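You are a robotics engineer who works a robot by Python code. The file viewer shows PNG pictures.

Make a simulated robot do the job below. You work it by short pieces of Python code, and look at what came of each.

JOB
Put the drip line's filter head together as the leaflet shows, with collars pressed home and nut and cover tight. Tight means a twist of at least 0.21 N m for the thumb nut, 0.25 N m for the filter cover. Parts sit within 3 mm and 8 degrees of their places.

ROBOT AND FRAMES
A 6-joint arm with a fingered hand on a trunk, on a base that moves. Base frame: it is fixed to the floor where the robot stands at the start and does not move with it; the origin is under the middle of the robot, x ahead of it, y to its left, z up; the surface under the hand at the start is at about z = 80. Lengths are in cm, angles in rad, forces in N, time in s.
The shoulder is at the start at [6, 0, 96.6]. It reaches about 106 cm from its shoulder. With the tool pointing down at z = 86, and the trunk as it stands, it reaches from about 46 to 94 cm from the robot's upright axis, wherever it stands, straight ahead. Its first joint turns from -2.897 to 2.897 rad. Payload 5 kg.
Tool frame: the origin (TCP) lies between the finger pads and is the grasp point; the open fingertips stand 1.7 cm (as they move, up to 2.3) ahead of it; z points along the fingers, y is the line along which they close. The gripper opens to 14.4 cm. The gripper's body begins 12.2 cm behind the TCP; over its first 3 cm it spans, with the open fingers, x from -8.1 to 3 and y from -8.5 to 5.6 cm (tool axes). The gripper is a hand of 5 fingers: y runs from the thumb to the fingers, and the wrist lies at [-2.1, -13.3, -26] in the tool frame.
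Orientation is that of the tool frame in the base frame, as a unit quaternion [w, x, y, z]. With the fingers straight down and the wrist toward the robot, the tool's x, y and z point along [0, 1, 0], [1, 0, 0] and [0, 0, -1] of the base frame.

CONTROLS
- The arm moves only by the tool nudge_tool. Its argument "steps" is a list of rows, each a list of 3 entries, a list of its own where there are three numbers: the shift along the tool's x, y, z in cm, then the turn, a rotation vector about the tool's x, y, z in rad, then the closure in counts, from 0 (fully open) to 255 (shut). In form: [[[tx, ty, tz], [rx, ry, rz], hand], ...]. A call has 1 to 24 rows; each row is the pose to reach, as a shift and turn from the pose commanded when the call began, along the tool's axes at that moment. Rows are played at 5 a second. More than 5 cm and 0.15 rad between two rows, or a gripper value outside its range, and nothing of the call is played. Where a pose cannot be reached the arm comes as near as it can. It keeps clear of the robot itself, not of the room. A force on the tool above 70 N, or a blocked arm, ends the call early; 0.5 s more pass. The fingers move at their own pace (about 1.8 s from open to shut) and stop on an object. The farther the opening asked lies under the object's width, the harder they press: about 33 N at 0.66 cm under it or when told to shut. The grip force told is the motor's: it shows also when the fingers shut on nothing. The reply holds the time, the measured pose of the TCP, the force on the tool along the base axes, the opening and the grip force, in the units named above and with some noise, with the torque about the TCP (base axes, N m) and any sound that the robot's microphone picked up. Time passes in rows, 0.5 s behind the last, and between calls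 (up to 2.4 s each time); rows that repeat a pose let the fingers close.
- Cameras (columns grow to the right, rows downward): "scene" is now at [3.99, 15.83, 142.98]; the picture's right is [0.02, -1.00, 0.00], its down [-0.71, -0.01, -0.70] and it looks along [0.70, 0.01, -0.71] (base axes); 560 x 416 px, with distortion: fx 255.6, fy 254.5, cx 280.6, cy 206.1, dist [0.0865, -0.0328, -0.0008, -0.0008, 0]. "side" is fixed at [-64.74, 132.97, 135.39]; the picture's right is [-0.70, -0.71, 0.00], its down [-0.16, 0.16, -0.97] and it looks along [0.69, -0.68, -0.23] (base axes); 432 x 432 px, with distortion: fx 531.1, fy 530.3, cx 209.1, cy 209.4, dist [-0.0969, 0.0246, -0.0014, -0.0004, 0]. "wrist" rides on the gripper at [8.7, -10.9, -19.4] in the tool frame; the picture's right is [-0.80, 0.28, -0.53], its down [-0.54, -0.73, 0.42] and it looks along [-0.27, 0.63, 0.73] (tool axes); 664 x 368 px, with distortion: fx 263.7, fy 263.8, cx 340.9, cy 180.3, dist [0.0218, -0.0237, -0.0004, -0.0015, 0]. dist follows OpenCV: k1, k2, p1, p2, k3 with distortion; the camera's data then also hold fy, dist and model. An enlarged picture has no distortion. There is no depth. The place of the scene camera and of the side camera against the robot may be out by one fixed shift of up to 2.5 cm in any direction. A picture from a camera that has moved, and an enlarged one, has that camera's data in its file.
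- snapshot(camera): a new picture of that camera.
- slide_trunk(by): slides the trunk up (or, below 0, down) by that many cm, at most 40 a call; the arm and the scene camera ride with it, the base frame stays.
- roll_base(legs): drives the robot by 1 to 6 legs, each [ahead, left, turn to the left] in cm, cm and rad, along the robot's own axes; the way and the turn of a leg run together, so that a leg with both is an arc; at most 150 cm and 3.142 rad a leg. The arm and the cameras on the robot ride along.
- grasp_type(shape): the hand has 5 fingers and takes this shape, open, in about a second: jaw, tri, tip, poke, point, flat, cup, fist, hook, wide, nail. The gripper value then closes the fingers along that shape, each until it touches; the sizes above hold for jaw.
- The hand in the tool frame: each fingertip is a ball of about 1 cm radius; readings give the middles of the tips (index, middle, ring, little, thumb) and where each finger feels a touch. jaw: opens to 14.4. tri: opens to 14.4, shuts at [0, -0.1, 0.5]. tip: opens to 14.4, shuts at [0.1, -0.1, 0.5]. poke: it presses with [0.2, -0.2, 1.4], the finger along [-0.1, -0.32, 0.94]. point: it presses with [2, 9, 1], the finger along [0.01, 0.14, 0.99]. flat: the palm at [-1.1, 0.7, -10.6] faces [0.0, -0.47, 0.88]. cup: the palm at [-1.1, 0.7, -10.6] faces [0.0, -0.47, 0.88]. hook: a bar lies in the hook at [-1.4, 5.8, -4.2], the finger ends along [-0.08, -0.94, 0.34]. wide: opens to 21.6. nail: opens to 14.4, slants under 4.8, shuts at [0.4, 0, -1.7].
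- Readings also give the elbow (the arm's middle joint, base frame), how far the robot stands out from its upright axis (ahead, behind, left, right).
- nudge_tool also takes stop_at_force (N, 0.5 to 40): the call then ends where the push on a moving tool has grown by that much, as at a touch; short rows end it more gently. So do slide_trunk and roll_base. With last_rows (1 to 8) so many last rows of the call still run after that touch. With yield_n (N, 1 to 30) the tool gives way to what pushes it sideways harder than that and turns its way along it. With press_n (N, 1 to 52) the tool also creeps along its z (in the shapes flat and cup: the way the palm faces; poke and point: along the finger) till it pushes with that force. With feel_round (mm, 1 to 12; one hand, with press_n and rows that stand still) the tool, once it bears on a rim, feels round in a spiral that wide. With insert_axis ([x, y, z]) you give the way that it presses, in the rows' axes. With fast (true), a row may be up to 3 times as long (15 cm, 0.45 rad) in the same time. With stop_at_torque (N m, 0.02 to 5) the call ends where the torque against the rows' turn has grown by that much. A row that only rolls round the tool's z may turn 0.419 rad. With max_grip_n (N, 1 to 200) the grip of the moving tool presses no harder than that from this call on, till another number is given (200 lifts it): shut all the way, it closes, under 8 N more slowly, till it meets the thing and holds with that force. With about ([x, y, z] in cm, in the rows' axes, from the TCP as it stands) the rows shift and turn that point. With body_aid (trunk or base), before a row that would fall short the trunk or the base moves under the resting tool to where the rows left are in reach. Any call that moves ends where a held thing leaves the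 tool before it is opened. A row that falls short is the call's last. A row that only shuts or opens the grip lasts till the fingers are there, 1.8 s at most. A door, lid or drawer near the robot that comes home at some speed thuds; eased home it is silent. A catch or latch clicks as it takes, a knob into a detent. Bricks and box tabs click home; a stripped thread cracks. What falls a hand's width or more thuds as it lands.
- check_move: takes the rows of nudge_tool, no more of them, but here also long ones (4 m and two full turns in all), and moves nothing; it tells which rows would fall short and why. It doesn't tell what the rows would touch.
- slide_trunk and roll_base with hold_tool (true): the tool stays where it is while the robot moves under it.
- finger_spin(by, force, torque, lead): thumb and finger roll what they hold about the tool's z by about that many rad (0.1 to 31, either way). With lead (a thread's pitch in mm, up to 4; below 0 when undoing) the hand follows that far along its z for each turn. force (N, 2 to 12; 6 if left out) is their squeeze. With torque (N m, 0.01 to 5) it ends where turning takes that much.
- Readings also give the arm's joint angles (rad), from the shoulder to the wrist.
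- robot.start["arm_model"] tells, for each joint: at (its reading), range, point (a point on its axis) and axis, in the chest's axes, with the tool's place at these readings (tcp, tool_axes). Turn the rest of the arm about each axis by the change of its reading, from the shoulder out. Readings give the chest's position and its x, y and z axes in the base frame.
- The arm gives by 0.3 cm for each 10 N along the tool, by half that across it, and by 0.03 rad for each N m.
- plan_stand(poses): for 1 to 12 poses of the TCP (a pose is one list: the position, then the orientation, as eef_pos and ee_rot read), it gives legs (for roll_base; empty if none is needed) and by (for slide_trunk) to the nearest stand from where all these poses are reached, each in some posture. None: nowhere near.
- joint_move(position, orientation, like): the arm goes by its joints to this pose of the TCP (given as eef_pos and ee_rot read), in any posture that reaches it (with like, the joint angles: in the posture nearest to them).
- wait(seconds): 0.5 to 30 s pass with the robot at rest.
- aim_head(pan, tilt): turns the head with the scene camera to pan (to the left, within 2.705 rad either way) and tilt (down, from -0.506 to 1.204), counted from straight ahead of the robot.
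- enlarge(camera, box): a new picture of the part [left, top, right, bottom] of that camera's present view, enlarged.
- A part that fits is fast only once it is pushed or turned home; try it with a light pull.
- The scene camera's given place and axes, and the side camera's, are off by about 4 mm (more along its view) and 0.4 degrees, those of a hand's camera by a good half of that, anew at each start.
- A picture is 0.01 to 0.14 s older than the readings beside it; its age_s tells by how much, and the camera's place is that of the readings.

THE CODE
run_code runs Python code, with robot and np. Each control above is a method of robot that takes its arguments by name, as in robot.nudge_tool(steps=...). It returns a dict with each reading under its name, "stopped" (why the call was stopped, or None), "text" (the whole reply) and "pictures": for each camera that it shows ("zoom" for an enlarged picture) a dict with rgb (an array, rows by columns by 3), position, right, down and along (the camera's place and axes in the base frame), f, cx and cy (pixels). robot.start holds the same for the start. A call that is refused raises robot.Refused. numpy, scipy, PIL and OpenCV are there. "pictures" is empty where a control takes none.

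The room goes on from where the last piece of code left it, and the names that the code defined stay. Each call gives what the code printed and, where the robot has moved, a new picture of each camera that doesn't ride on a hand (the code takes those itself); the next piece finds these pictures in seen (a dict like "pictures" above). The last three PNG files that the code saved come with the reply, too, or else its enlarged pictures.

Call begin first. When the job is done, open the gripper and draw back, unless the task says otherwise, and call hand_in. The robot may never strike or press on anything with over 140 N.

Request:
begin()

```text
The code runs in /workdir/runs/start0.
time: 0.0
eef_pos: [52.31, 12.46, 117.91]
ee_rot: [0.0, 0.708, 0.706, 0.0]
ft_force: [-0.7, -0.5, 0.6]
ft_torque: [0.02, -0.03, 0.01]
gripper_width: 14.37
grasp_force: 0.1
shape: jaw
fingertips: [[0.85, 8.15, 0.49], [-1.6, 8.22, 0.55], [-3.92, 8.24, 0.08], [-6.11, 7.94, -2.63], [-0.01, -8.29, 0.39]]
joint angles: [-0.297, -0.246, 0.0, 1.613, -0.579, 1.368, -0.068]
elbow: [1.4, -1.51, 131.96]
trunk travel left (down, up): [-37.5, 21.5]
robot x, y, heading: [0.21, -0.25, 0.001]
stands out: [63.2, 31.9, 31.9, 31.9]
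chest position: [0.09, 0.12, 96.53]
chest axes: [[1.0, 0.0, -0.0004], [0.0, 1.0, -0.0006], [0.0004, 0.0006, 1.0]]
head pan, tilt: [0.016, 0.792]
at 0 s; pictures: scene, side
```

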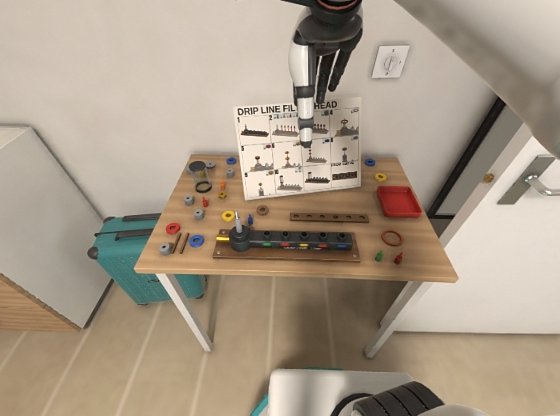

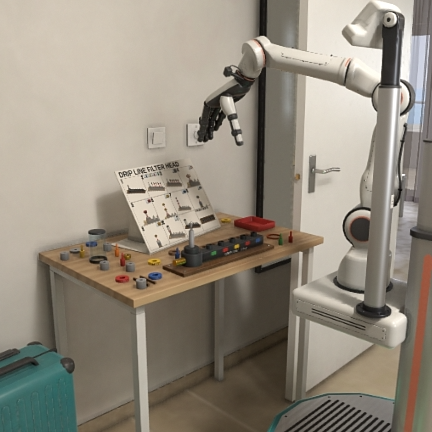

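```python
print(robot.start.keys())
for k,v in robot.start.items():
    if k not in ('pictures','text'): print(k, v)
r=robot.enlarge(camera='scene', box=[225,90,375,205])
print(r['text'])
print({k:(v if k!='rgb' else v.shape) for k,v in r['pictures']['zoom'].items()})
r=robot.enlarge(camera='scene', box=[140,145,290,270])
r=robot.enlarge(camera='scene', box=[280,145,440,275])
```

```text
dict_keys(['stopped', 'text', 'time', 'eef_pos', 'ee_rot', 'ft_force', 'ft_torque', 'gripper_width', 'grasp_force', 'shape', 'fingertips', 'joint angles', 'elbow', 'trunk travel left (down, up)', 'robot x, y, heading', 'stands out', 'chest position', 'chest axes', 'head pan, tilt', 'pictures', 'arm_model'])
stopped None
time 0.0
eef_pos [52.31, 12.46, 117.91]
ee_rot [0.0, 0.708, 0.706, 0.0]
ft_force [-0.7, -0.5, 0.6]
ft_torque [0.02, -0.03, 0.01]
gripper_width 14.37
grasp_force 0.1
shape jaw
fingertips [[0.85, 8.15, 0.49], [-1.6, 8.22, 0.55], [-3.92, 8.24, 0.08], [-6.11, 7.94, -2.63], [-0.01, -8.29, 0.39]]
joint angles [-0.297, -0.246, 0.0, 1.613, -0.579, 1.368, -0.068]
elbow [1.4, -1.51, 131.96]
trunk travel left (down, up) [-37.5, 21.5]
robot x, y, heading [0.21, -0.25, 0.001]
stands out [63.2, 31.9, 31.9, 31.9]
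chest position [0.09, 0.12, 96.53]
chest axes [[1.0, 0.0, -0.0004], [0.0, 1.0, -0.0006], [0.0004, 0.0006, 1.0]]
head pan, tilt [0.016, 0.792]
arm_model {'at': [-0.29706, -0.24557, 0.0, 1.61199, -0.58032, 1.36747, -0.06894], 'range': [[-2.86234, 2.86234], [-1.46608, 2.05949], [0.0, 0.0], [0.03491, 2.56563], [-2.86234, 2.86234], [-2.86234, 2.86234], [-3.00197, 3.00197]], 'point': [[5.97, -0.05, -17.14], [5.96, -0.06, 0.03], [3.49, -0.82, 10.32], [1.36, -1.49, 35.29], [12.89, 2.04, 41.79], [39.01, 10.03, 47.47], [43.22, 10.03, 41.88]], 'axis': [[0.0004, 0.0006, -1.0], [-0.2926, 0.9562, 0.0005], [0.0, 0.0, 0.0], [-0.2926, 0.9562, 0.0005], [0.9362, 0.2864, 0.2035], [0.3486, 0.8642, -0.3627], [0.6021, 0.0007, -0.7984]], 'slides': [False, False, False, False, False, False, False], 'tcp': [52.35, 12.18, 21.45], 'tool_axes': [[-0.0001, 1.0, 0.0008], [1.0, 0.0001, 0.0004], [0.0004, 0.0008, -1.0]]}
3.64 times; it has an f, cx and cy of its own
{'position': array([  3.99,  15.83, 142.98]), 'right': array([ 1.600e-02, -9.999e-01,  6.000e-04]), 'down': array([-0.7124, -0.0118, -0.7017]), 'along': array([ 0.7016,  0.0108, -0.7125]), 'f': 931.3, 'cx': 210.5, 'cy': 417.6, 'age_s': 0.047, 'rgb': (414, 560, 3)}
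at 0 s; pictures: 002_zoom.png, 003_zoom.png, 004_zoom.png
```

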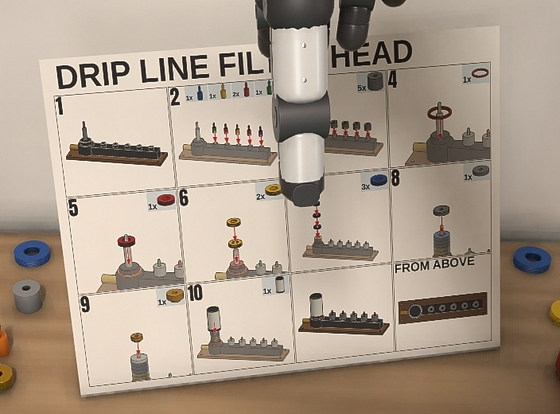

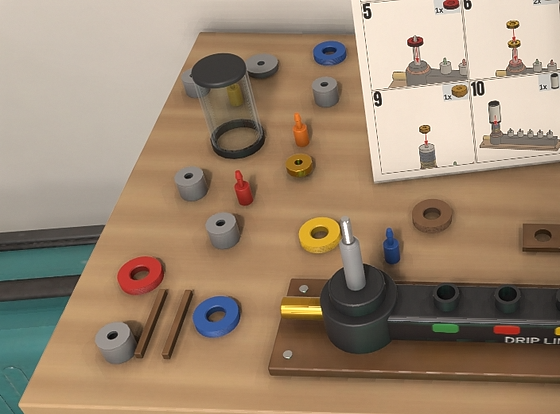

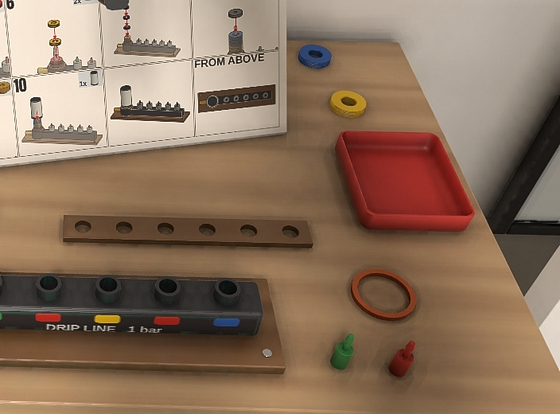

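```python
import numpy as np, cv2, time
from PIL import Image
from scipy.spatial.transform import Rotation as Rot
np.set_printoptions(precision=3, suppress=True, linewidth=150)
def q2R(q): return Rot.from_quat([q[1],q[2],q[3],q[0]]).as_matrix()
def R2q(R):
    q=Rot.from_matrix(R).as_quat(); return [float(q[3]),float(q[0]),float(q[1]),float(q[2])]
def save(rgb,name,scale=1):
    im=Image.fromarray(np.asarray(rgb).astype(np.uint8))
    if scale!=1: im=im.resize((int(im.width*scale),int(im.height*scale)),Image.LANCZOS)
    im.save(name)
r=robot.snapshot(camera='wrist')
print(r['text'])
w=r['pictures']['wrist']
print({k:(v if k!='rgb' else v.shape) for k,v in w.items()})
save(w['rgb'],'w.png',1.5)
a=robot.enlarge(camera='scene', box=[230,105,310,165])['pictures']['zoom']
b=robot.enlarge(camera='scene', box=[236,140,316,200])['pictures']['zoom']
save(a['rgb'],'a.png',1.5);save(b['rgb'],'b.png',1.5)
```

```text
taken
{'position': array([ 41.57,  21.03, 137.46]), 'right': array([ 0.283, -0.796,  0.534]), 'down': array([-0.726, -0.542, -0.423]), 'along': array([ 0.626, -0.268, -0.732]), 'f': 263.7, 'cx': 340.9, 'cy': 180.3, 'fy': 263.8, 'dist': array([ 0.022, -0.024, -0.   , -0.002,  0.   ]), 'model': 'radial', 'age_s': 0.028, 'rgb': (368, 664, 3)}
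at 0 s; pictures: w.png, a.png, b.png
```

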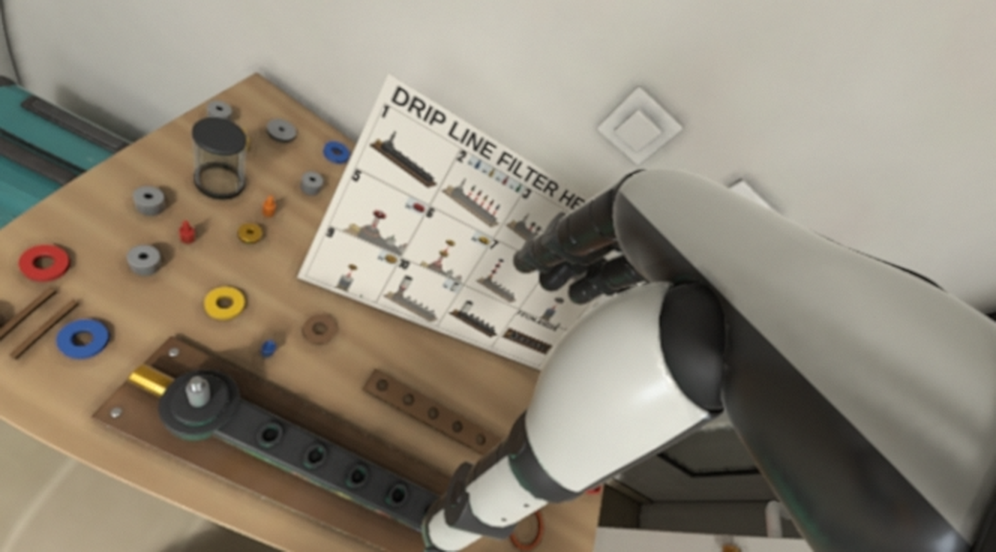

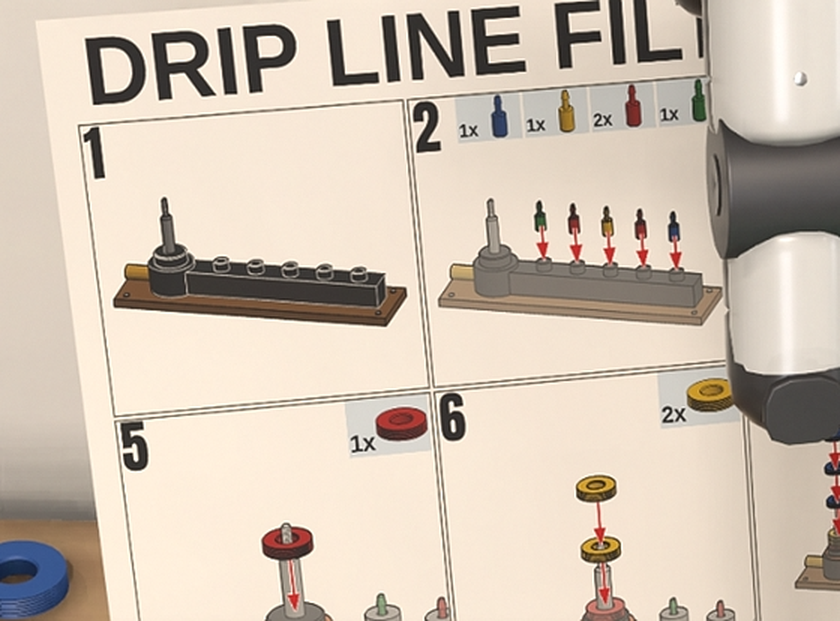

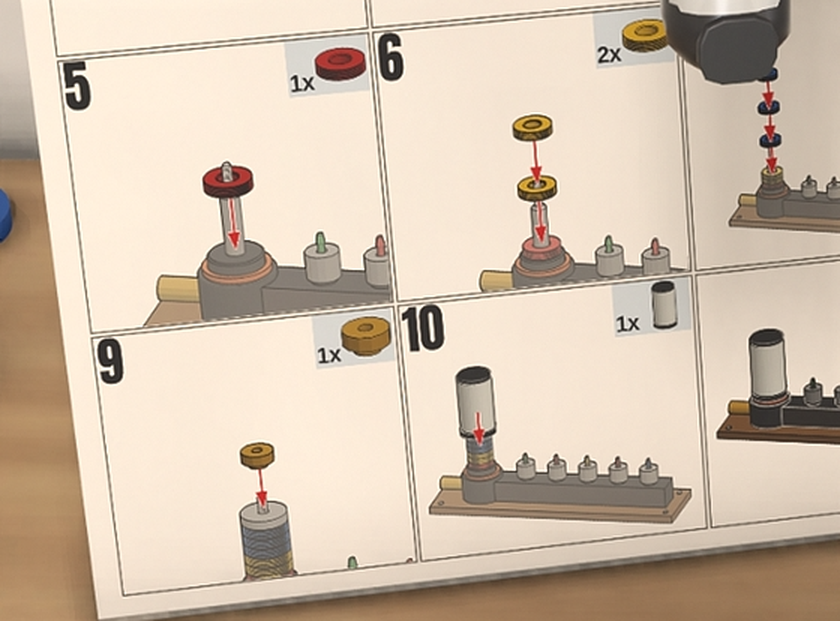

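```python
S={}
def upd(r):
    if 'eef_pos' in r:
        S['p']=np.array(r['eef_pos'],float); S['R']=q2R(r['ee_rot']); S['r']=r
    return r
upd(robot.start)
S['cp']=S['p'].copy(); S['cR']=S['R'].copy(); S['g']=0
def brief(r):
    print('t',r.get('time'),'p',r.get('eef_pos'),'q',r.get('ee_rot'),'F',r.get('ft_force'),'T',r.get('ft_torque'),'w',r.get('gripper_width'),'gf',r.get('grasp_force'),'stop',r.get('stopped'))
def rows_to(p,R=None,g=None,step=4.0,astep=0.13,hold=0,p0=None,R0=None):
    p0=S['p'] if p0 is None else p0; R0=S['R'] if R0 is None else R0
    R=R0 if R is None else R
    g=S['g'] if g is None else g
    d=R0.T@(np.array(p,float)-p0); rv=Rot.from_matrix(R0.T@R).as_rotvec()
    n=int(max(1,np.ceil(np.linalg.norm(d)/step),np.ceil(np.linalg.norm(rv)/astep)))
    rows=[[list(map(float,d*i/n)),list(map(float,rv*i/n)),int(g)] for i in range(1,n+1)]
    rows+= [rows[-1]]*hold
    return rows
r=upd(robot.nudge_tool(steps=rows_to([50,-20,125])))
print(r['text'])
a=robot.enlarge(camera='scene', box=[290,95,370,155])['pictures']['zoom']
b=robot.enlarge(camera='scene', box=[290,135,370,195])['pictures']['zoom']
c=robot.enlarge(camera='scene', box=[265,105,335,160])['pictures']['zoom']
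save(a['rgb'],'a.png',1.6);save(b['rgb'],'b.png',1.6);save(c['rgb'],'c.png',1.6)
```

```text
time: 2.4
eef_pos: [50.1, -20.29, 125.07]
ee_rot: [0.0, 0.708, 0.706, 0.0]
ft_force: [0.5, 0.7, -0.9]
ft_torque: [-0.01, 0.01, -0.03]
gripper_width: 14.37
grasp_force: 0.1
shape: jaw
fingertips: [[0.85, 8.15, 0.49], [-1.6, 8.22, 0.55], [-3.92, 8.24, 0.08], [-6.11, 7.94, -2.63], [-0.01, -8.29, 0.39]]
joint angles: [0.632, -0.07, 0.0, 1.257, -0.15, 1.705, -1.105]
elbow: [7.1, -0.81, 132.06]
joints allow a turn about the tool's z of: [1.92, -1.047]
trunk travel left (down, up): [-37.5, 21.5]
robot x, y, heading: [0.21, -0.25, 0.001]
stands out: [60.8, 31.9, 31.9, 31.9]
chest position: [0.08, 0.01, 96.62]
chest axes: [[1.0, 0.0, -0.0005], [0.0, 1.0, 0.0], [0.0005, 0.0, 1.0]]
head pan, tilt: [0.016, 0.792]
at 2 s; pictures: scene, side, a.png, b.png, c.png
```

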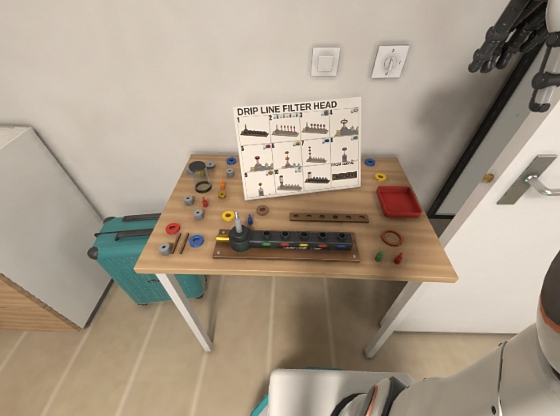

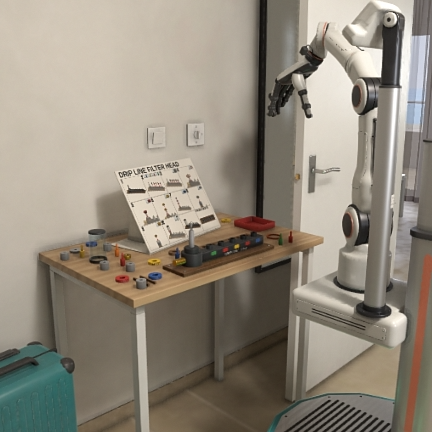

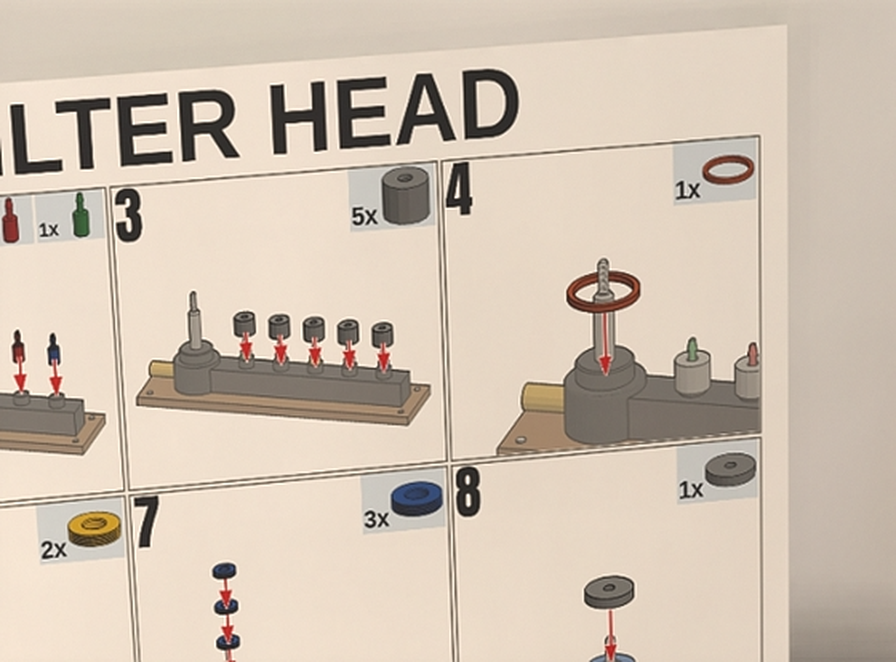

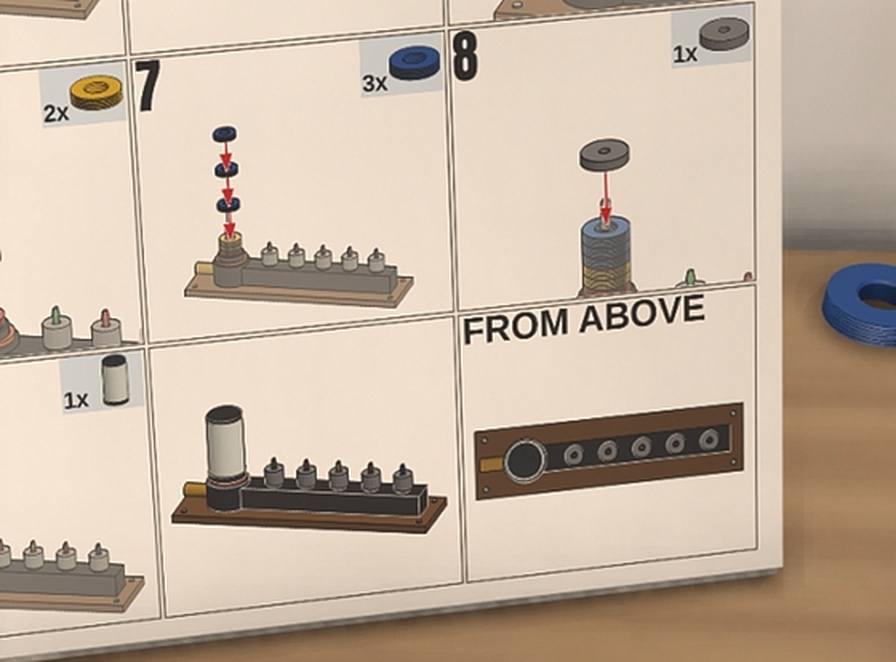

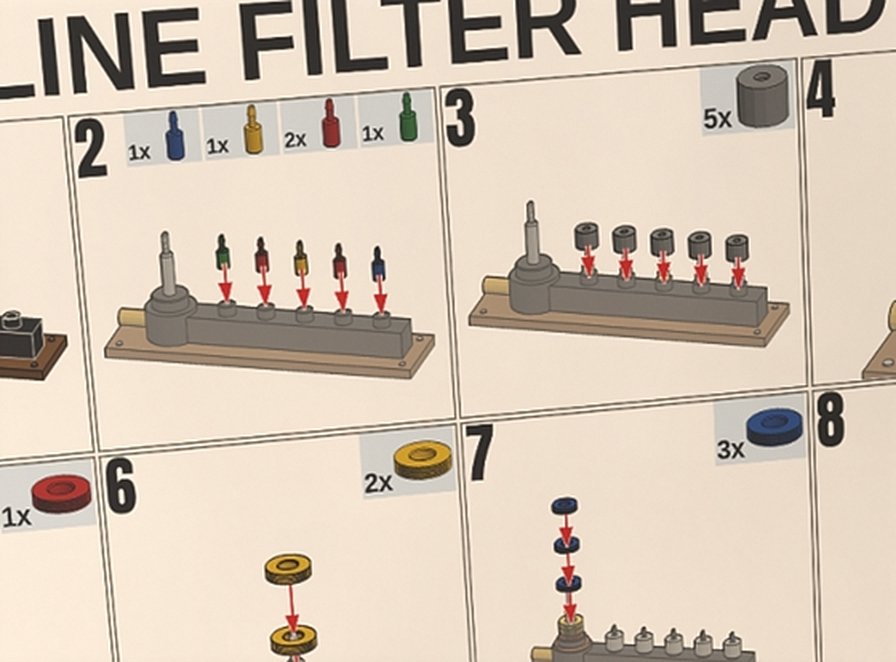

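```python
Z={}
for n,box in dict(a=[170,148,250,208],b=[150,195,230,260],c=[210,195,290,262]).items():
    Z[n]=robot.enlarge(camera='scene', box=box)['pictures']['zoom']
    save(Z[n]['rgb'],n+'.png',1.8)
    print(n,{k:(v if k!='rgb' else v.shape) for k,v in Z[n].items()})
```

```text
a {'position': array([  4.  ,  15.74, 142.99]), 'right': array([ 0.016, -1.   , -0.   ]), 'down': array([-0.712, -0.011, -0.702]), 'along': array([ 0.702,  0.011, -0.713]), 'f': 1765.6, 'cx': 760.8, 'cy': 400.5, 'age_s': 0.035, 'rgb': (414, 560, 3)}
b {'position': array([  4.  ,  15.74, 142.99]), 'right': array([ 0.016, -1.   , -0.   ]), 'down': array([-0.712, -0.011, -0.702]), 'along': array([ 0.702,  0.011, -0.713]), 'f': 1628.3, 'cx': 847.3, 'cy': 70.8, 'age_s': 0.035, 'rgb': (414, 560, 3)}
c {'position': array([  4.  ,  15.74, 142.99]), 'right': array([ 0.016, -1.   , -0.   ]), 'down': array([-0.712, -0.011, -0.702]), 'along': array([ 0.702,  0.011, -0.713]), 'f': 1576.6, 'cx': 467.2, 'cy': 68.5, 'age_s': 0.035, 'rgb': (414, 560, 3)}
at 2 s; pictures: a.png, b.png, c.png
```

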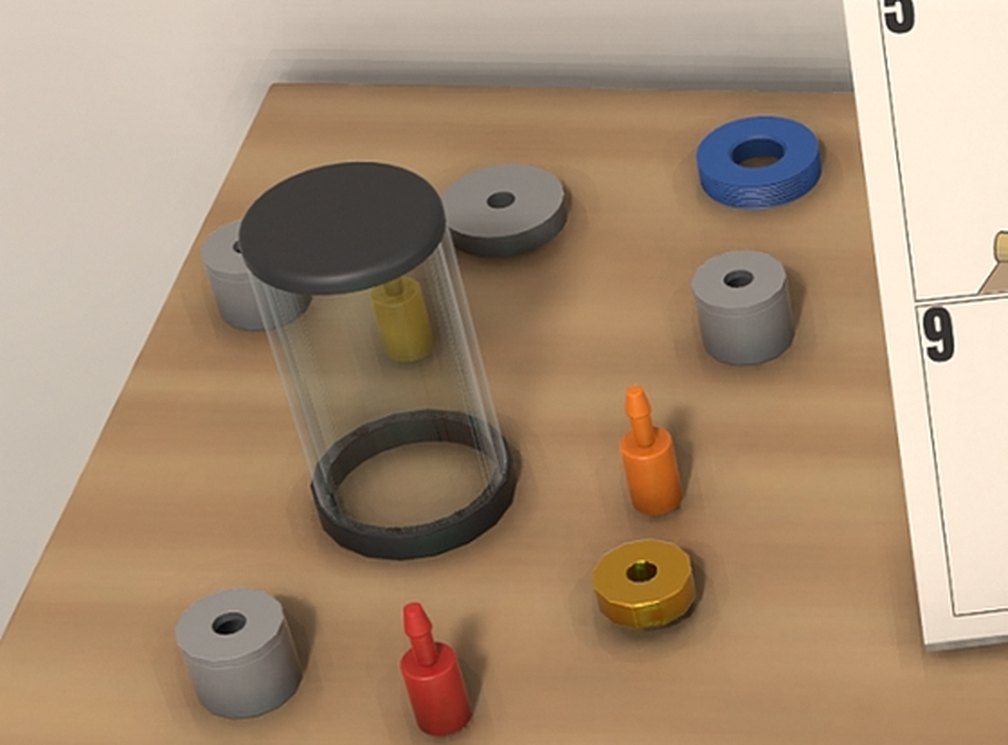

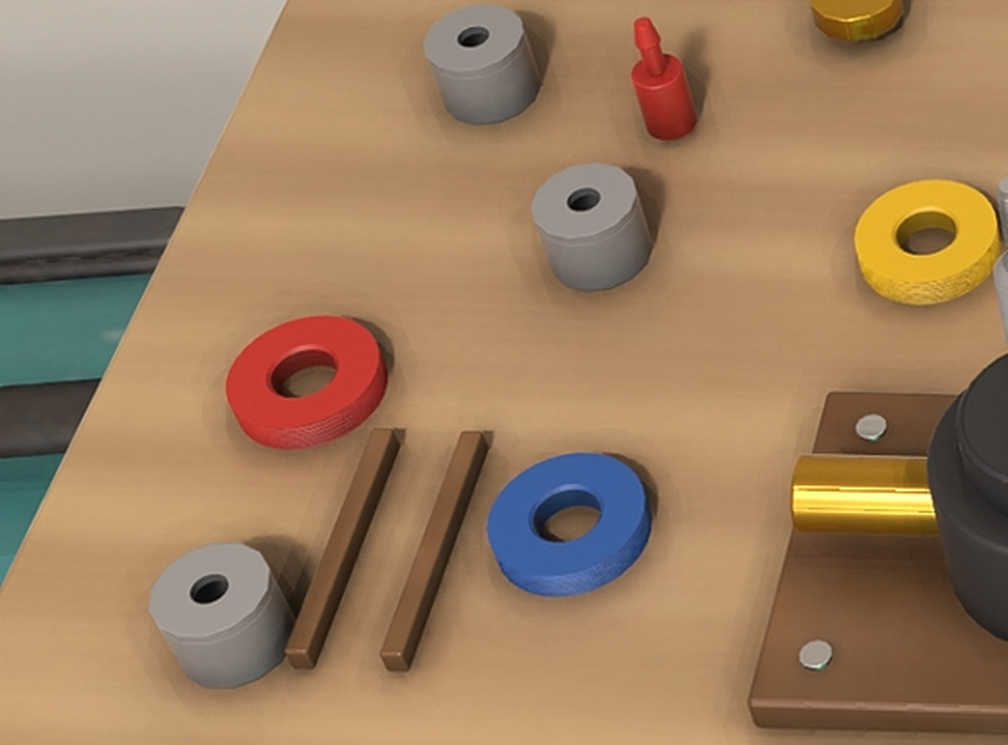

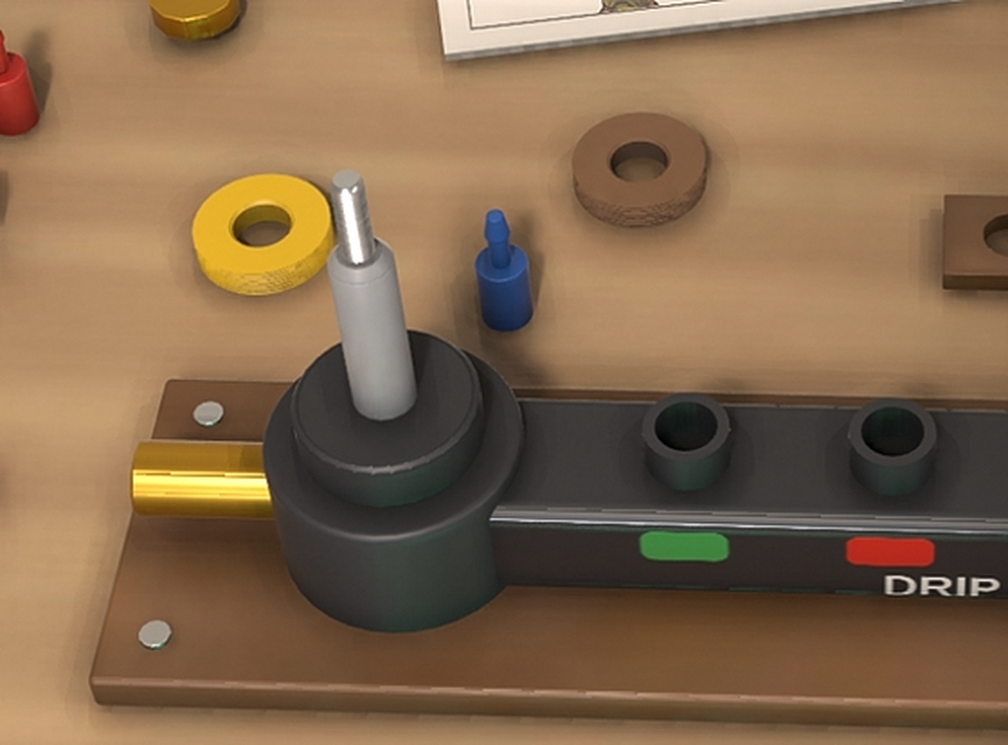

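```python
for n,box in dict(d=[280,205,370,270],e=[350,210,430,272],f=[350,150,430,220]).items():
    Z[n]=robot.enlarge(camera='scene', box=box)['pictures']['zoom']
    save(Z[n]['rgb'],n+'.png',1.8)
    print(n,{k:(v if k!='rgb' else v.shape) for k,v in Z[n].items()})
```

```text
d {'position': array([  4.  ,  15.74, 142.99]), 'right': array([ 0.016, -1.   , -0.   ]), 'down': array([-0.712, -0.011, -0.702]), 'along': array([ 0.702,  0.011, -0.713]), 'f': 1604.2, 'cx': 3.9, 'cy': 9.7, 'age_s': 0.035, 'rgb': (414, 560, 3)}
e {'position': array([  4.  ,  15.74, 142.99]), 'right': array([ 0.016, -1.   , -0.   ]), 'down': array([-0.712, -0.011, -0.702]), 'along': array([ 0.702,  0.011, -0.713]), 'f': 1713.7, 'cx': -440.0, 'cy': -26.0, 'age_s': 0.035, 'rgb': (414, 560, 3)}
f {'position': array([  4.  ,  15.74, 142.99]), 'right': array([ 0.016, -1.   , -0.   ]), 'down': array([-0.712, -0.011, -0.702]), 'along': array([ 0.702,  0.011, -0.713]), 'f': 1517.6, 'cx': -357.4, 'cy': 331.1, 'age_s': 0.035, 'rgb': (414, 560, 3)}
at 2 s; pictures: d.png, e.png, f.png
```

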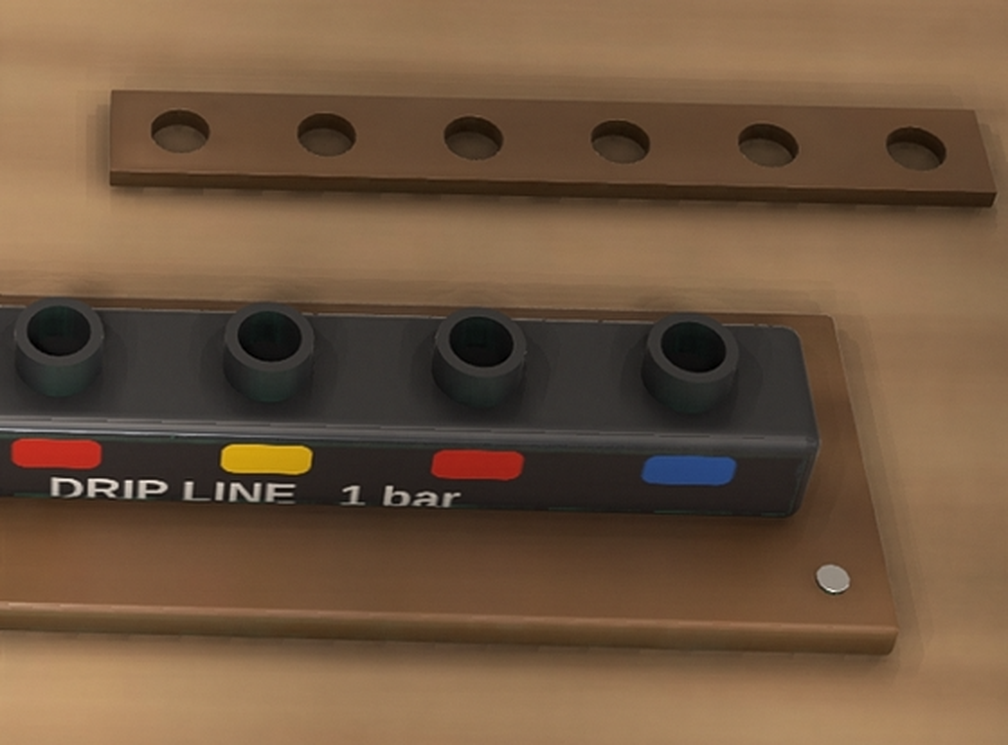

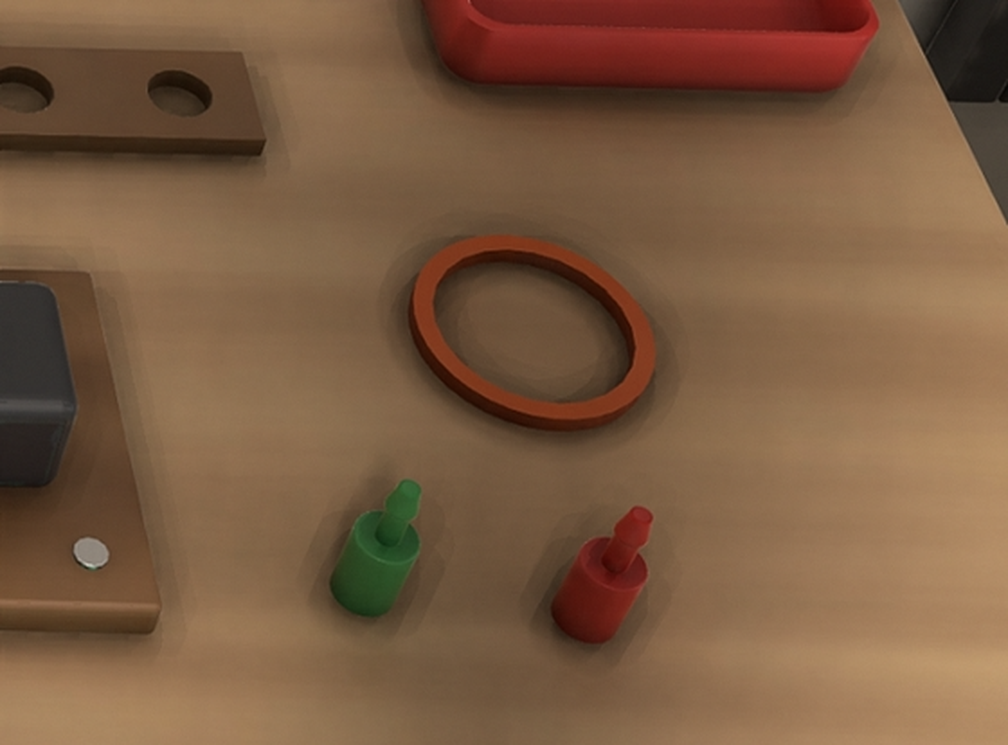

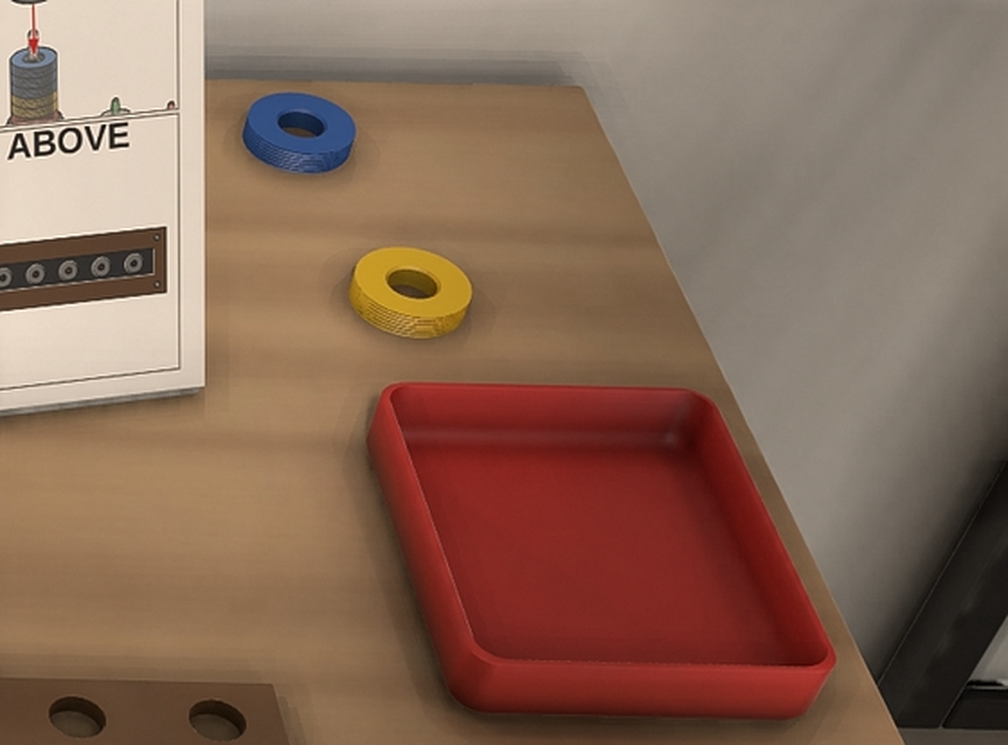

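```python
def camR(c): return np.stack([c['right'],c['down'],c['along']],1)
def orth(M):
    u,s,vt=np.linalg.svd(M); return u@vt
def Kof(c): return np.array([[c['f'],0,c['cx']],[0,c.get('fy',c['f']),c['cy']],[0,0,1.]])
def ray(c,u,v):
    if 'dist' in c and c['dist'] is not None:
        x,y=cv2.undistortPoints(np.array([[[u,v]]],float),Kof(c),np.array(c['dist'],float))[0,0]
    else: x=(u-c['cx'])/c['f']; y=(v-c['cy'])/c.get('fy',c['f'])
    d=orth(camR(c))@np.array([x,y,1.]); return np.array(c['position'],float),d/np.linalg.norm(d)
def hit(c,u,v,z):
    o,d=ray(c,u,v); return o+d*(z-o[2])/d[2]
def proj(c,P):
    P=np.atleast_2d(np.array(P,float)); X=(P-np.array(c['position']))@orth(camR(c))
    dist=np.array(c['dist'],float) if 'dist' in c and c['dist'] is not None else np.zeros(5)
    uv,_=cv2.projectPoints(X,np.zeros(3),np.zeros(3),Kof(c),dist); return uv[:,0]
def tri(rays):
    A=np.zeros((3,3));b=np.zeros(3)
    for o,d in rays:
        M=np.eye(3)-np.outer(d,d);A+=M;b+=M@o
    p=np.linalg.solve(A,b)
    return p,[float(np.linalg.norm((np.eye(3)-np.outer(d,d))@(p-o))) for o,d in rays]
s=1.8
L=dict(cover=('a',415,485,80.5),coverTop=('a',342,222,90),emY=('a',407,345,80),colFarL=('a',262,295,80),plate=('a',501,200,81),blueFarL=('a',758,152,81),colFarR=('a',738,279,82.5),emO=('a',657,497,80),nut=('a',642,571,81.5),colMidL=('a',229,624,82.5),emR1=('a',443,715,80),
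 colMid=('b',583,199,82.5),yel1=('b',926,233,81),red=('b',305,373,81),blue1=('b',566,514,81),colNear=('b',209,588,82.5),
 emB=('c',507,310,80),brown=('c',639,161,81),post=('c',346,178,93),s1=('c',687,428,85),s2=('c',892,433,85),s3=('d',269,337,85),s4=('d',480,342,85),s5=('d',693,347,85),
 oring=('e',533,327,80.4),emG=('e',364,587,80),emR2=('e',588,612,80),blueR=('f',301,124,81),yelR=('f',412,283,81),
 leafL=('c',447,60,80),leafR=('f',203,392,80),tabFL=('a',273,84,80),tabFR=('f',582,86,80),trayNL=('f',460,705,80),trayFL=('f',385,385,82.5),
 baseNL=('c',95,703,80),baseNR=('d',892,652,80),baseFR=('d',832,316,81))
P0={}
for k,(n,u,v,z) in L.items():
    P0[k]=hit(Z[n],u/s,v/s,z); print(k,P0[k])
sc=seen['scene']
print(hit(sc,134,270,80),hit(sc,458,279,80))
```

```text
cover [74.927 45.305 80.5  ]
coverTop [75.096 45.33  90.   ]
emY [82.141 47.307 80.   ]
colFarL [84.603 52.535 80.   ]
plate [88.442 45.456 81.   ]
blueFarL [91.239 37.47  81.   ]
colFarR [82.437 36.552 82.5  ]
emO [75.069 38.186 80.   ]
nut [70.2   37.527 81.5  ]
colMidL [66.799 48.166 82.5  ]
emR1 [65.836 42.561 80.   ]
colMid [60.29  43.302 82.5  ]
yel1 [60.512 33.831 81.   ]
red [55.049 50.028 81.   ]
blue1 [50.379 41.692 81.   ]
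colNear [46.817 49.452 82.5  ]
emB [58.197 26.388 80.   ]
brown [63.335 22.811 81.   ]
post [51.164 28.512 93.   ]
s1 [49.942 20.477 85.   ]
s2 [49.863 15.16  85.   ]
s3 [49.806  9.822 85.   ]
s4 [49.731  4.476 85.   ]
s5 [49.657 -0.904 85.   ]
oring [ 52.82  -17.183  80.4  ]
emG [ 45.26  -11.149  80.   ]
emR2 [ 44.652 -16.281  80.   ]
blueR [ 91.03 -19.1   81.  ]
yelR [ 81.405 -20.898  81.   ]
leafL [68.647 29.334 80.   ]
leafR [ 76.489 -12.655  80.   ]
tabFL [96.384 55.234 80.   ]
tabFR [ 95.17  -31.378  80.   ]
trayNL [ 61.805 -17.684  80.   ]
trayFL [ 74.068 -17.72   82.5  ]
baseNL [44.611 35.747 80.   ]
baseNR [43.964 -5.889 80.   ]
baseFR [53.939 -6.014 81.   ]
[40.935 56.074 80.   ] [ 39.754 -30.284  80.   ]
at 2 s; pictures: none, as the robot has not moved
```

```python
R0=np.array([[0,1,0],[1,0,0],[0,0,-1.]])
def Rz(a): return Rot.from_rotvec([0,0,a]).as_matrix()
def Rdown(yaw=0): return Rz(yaw)@R0
r=upd(robot.grasp_type(shape='tip')); print(r['text'])
r=upd(robot.nudge_tool(steps=rows_to([52,5,108],R0,g=200,hold=4))); S['g']=200
print(r['text'])
w=robot.snapshot(camera='wrist')['pictures']['wrist']; save(w['rgb'],'w.png',1.5)
sd=r['pictures'].get('side') or robot.snapshot(camera='side')['pictures']['side']
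uv=proj(sd,S['p']+[0,0,8])[0]
a=robot.enlarge(camera='side',box=[uv[0]-60,uv[1]-60,uv[0]+60,uv[1]+60])['pictures']['zoom']; save(a['rgb'],'a.png',1.8)
sc=robot.snapshot(camera='scene')['pictures']['scene']
uv=proj(sc,S['p']+[0,0,8])[0]
a=robot.enlarge(camera='scene',box=[uv[0]-70,uv[1]-60,uv[0]+70,uv[1]+60])['pictures']['zoom']; save(a['rgb'],'b.png',1.8)
```

```text
time: 3.3
eef_pos: [50.08, -20.26, 125.1]
ee_rot: [0.001, 0.709, 0.706, -0.001]
ft_force: [-0.5, 0.0, 0.0]
ft_torque: [-0.01, -0.01, 0.02]
gripper_width: 14.0
grasp_force: 0.0
shape: tip
fingertips: [[0.15, 7.61, 0.5], [-1.33, -0.44, -6.12], [-3.76, -1.16, -7.53], [-5.21, -1.24, -8.08], [-0.01, -8.29, 0.39]]
joint angles: [0.628, -0.073, 0.0, 1.258, -0.155, 1.702, -1.101]
elbow: [7.1, -0.81, 132.06]
trunk travel left (down, up): [-37.5, 21.5]
robot x, y, heading: [0.21, -0.25, 0.001]
stands out: [59.0, 31.9, 31.9, 31.9]
chest position: [0.08, -0.0, 96.63]
chest axes: [[1.0, 0.0, -0.0004], [0.0, 1.0, 0.0001], [0.0004, -0.0001, 1.0]]
head pan, tilt: [0.016, 0.792]
time: 6.2
eef_pos: [51.85, 5.12, 108.05]
ee_rot: [0.001, 0.708, 0.706, -0.001]
ft_force: [0.0, 0.0, -0.7]
mean force: [0.23, 0.27, -0.25]
ft_torque: [0.03, 0.02, -0.01]
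gripper_width: 3.01
grasp_force: 0.2
shape: tip
fingertips: [[0.06, 2.41, 0.65], [-1.22, -0.59, -6.65], [-3.53, -1.02, -7.77], [-5.11, -1.18, -8.75], [0.0, -2.66, 0.42]]
joint angles: [-0.089, -0.349, 0.0, 1.943, -0.353, 1.059, -0.173]
elbow: [-2.47, -0.69, 131.09]
joints allow a turn about the tool's z of: [2.094, -1.92]
trunk travel left (down, up): [-37.5, 21.5]
robot x, y, heading: [0.21, -0.25, 0.001]
stands out: [58.1, 31.9, 31.9, 31.9]
chest position: [0.07, 0.06, 96.63]
chest axes: [[1.0, 0.0, -0.0003], [0.0, 1.0, -0.0005], [0.0003, 0.0005, 1.0]]
head pan, tilt: [0.016, 0.792]
at 6 s; pictures: scene, side, w.png, a.png, b.png
```

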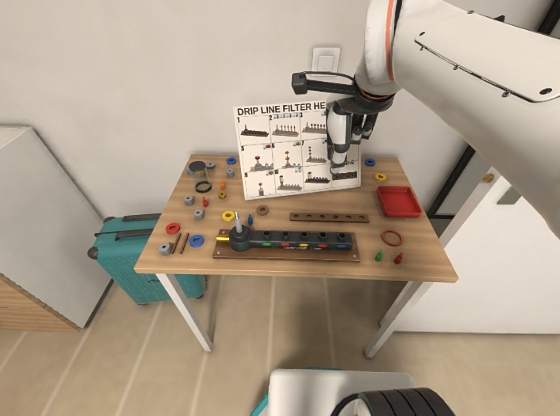

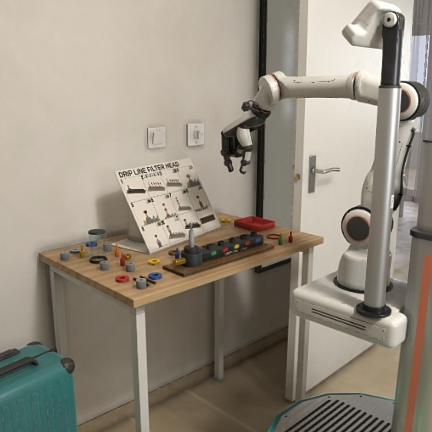

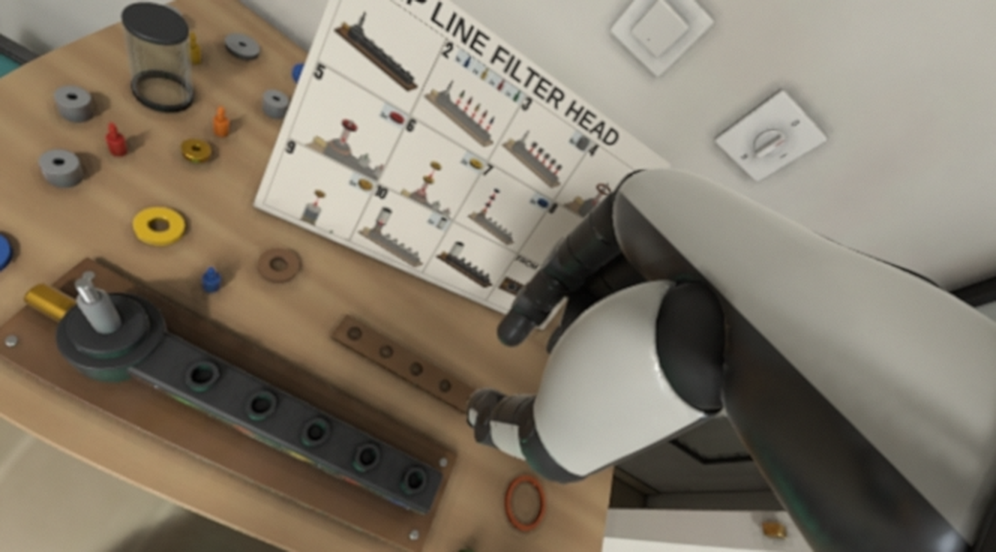

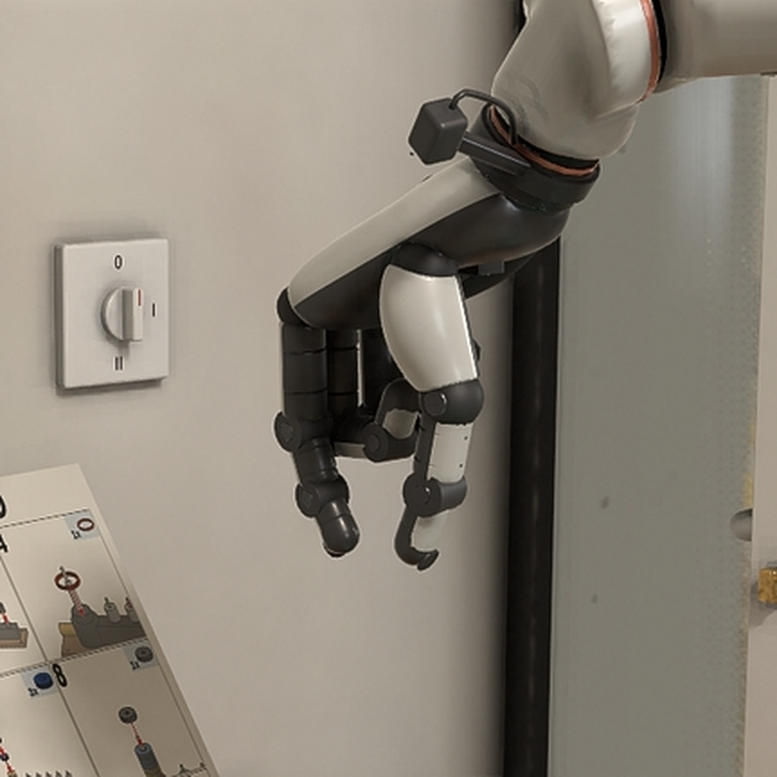

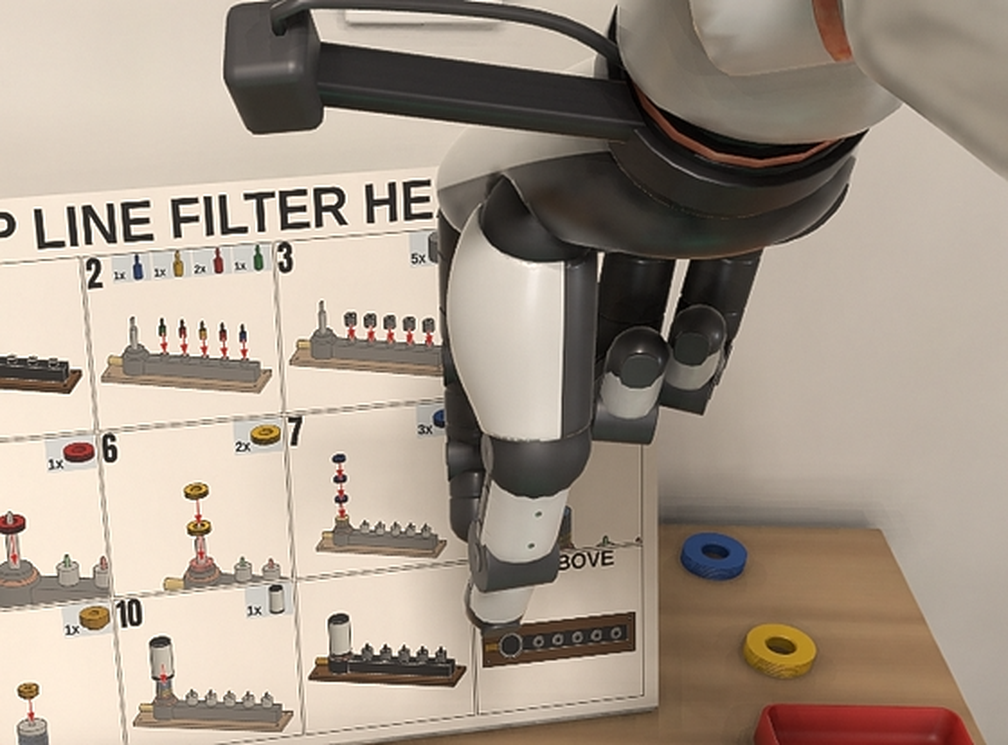

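```python
def zoom(cam,P,half=30,asp=None):
    c=robot.snapshot(camera=cam)['pictures'][cam]
    uv=proj(c,P)[0]; H,W=c['rgb'].shape[:2]
    hx=half*(W/H) if asp is None else half*asp; hy=half
    l=min(max(uv[0]-hx,0),W-2*hx); t=min(max(uv[1]-hy,0),H-2*hy)
    z=robot.enlarge(camera=cam,box=[float(l),float(t),float(l+2*hx),float(t+2*hy)])['pictures']['zoom']
    z['tp']=S['p'].copy(); z['tR']=S['R'].copy(); z['cam']=cam
    return z
def mont(ims,name,cols=2,scale=1):
    ims=[i['rgb'] if isinstance(i,dict) else i for i in ims]
    h=max(i.shape[0] for i in ims);w=max(i.shape[1] for i in ims)
    rows=(len(ims)+cols-1)//cols
    M=np.zeros((rows*h,cols*w,3),np.uint8)
    for k,i in enumerate(ims): M[(k//cols)*h:(k//cols)*h+i.shape[0],(k%cols)*w:(k%cols)*w+i.shape[1]]=i
    save(M,name,scale)
t1=zoom('wrist',S['p'],40); t2=zoom('side',S['p']+[0,0,2],36)
print({k:(v if k!='rgb' else v.shape) for k,v in t1.items()})
r=upd(robot.grasp_type(shape='nail')); print(r['fingertips'],r['gripper_width'])
out=[]
for g in (140,170,200,230,255):
    r=upd(robot.nudge_tool(steps=[[[0,0,0],[0,0,0],g]]*3)); print(g,r['fingertips'],r['gripper_width'],r['eef_pos'],r['ee_rot'])
    if g in(170,200,230): out.append((zoom('wrist',S['p'],40),zoom('side',S['p']+[0,0,2],36)))
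mont([t1]+[o[0] for o in out],'a.png'); mont([t2]+[o[1] for o in out],'b.png')
```

```text
{'position': array([ 41.03,  13.87, 127.45]), 'right': array([ 0.285, -0.796,  0.534]), 'down': array([-0.725, -0.543, -0.423]), 'along': array([ 0.626, -0.266, -0.733]), 'f': 1214.1, 'cx': 347.1, 'cy': -80.4, 'age_s': 0.048, 'rgb': (370, 664, 3), 'tp': array([ 51.85,   5.12, 108.05]), 'tR': array([[ 0.003,  1.   , -0.   ],
       [ 1.   , -0.003, -0.003],
       [-0.003,  0.   , -1.   ]]), 'cam': 'wrist'}
[[0.06, 8.02, 0.4], [-1.22, -0.59, -6.65], [-3.53, -1.02, -7.77], [-5.11, -1.18, -8.75], [-0.06, -8.2, 0.24]] 12.98
140 [[0.04, 4.16, -0.15], [-1.22, -0.59, -6.65], [-3.51, -1.12, -7.99], [-5.11, -1.18, -8.75], [-0.04, -4.3, -0.25]] 6.44 [51.85, 5.12, 108.05] [0.0, 0.708, 0.706, 0.0]
170 [[0.26, 3.33, -1.62], [-1.22, -0.59, -6.65], [-3.48, -0.96, -7.79], [-5.11, -1.18, -8.75], [0.15, -3.6, -1.74]] 4.48 [51.85, 5.12, 108.05] [0.001, 0.708, 0.706, -0.001]
200 [[0.29, 2.6, -1.62], [-1.18, -0.65, -6.67], [-3.43, -1.03, -7.89], [-5.26, -1.08, -8.82], [0.25, -2.71, -1.78]] 3.02 [51.85, 5.12, 108.05] [0.001, 0.708, 0.706, -0.001]
230 [[0.51, 1.71, -1.56], [-1.16, -0.6, -6.66], [-3.48, -0.92, -7.85], [-5.26, -1.08, -8.82], [0.29, -1.79, -1.81]] 1.47 [51.85, 5.12, 108.05] [0.001, 0.708, 0.706, -0.001]
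255 [[0.6, 0.62, -1.6], [-1.23, -0.61, -7.51], [-3.5, -0.99, -8.6], [-5.13, -1.09, -9.48], [0.24, -0.84, -1.95]] 0.01 [51.85, 5.12, 108.05] [0.001, 0.708, 0.706, -0.001]
at 16 s; pictures: scene, side, a.png, b.png
```

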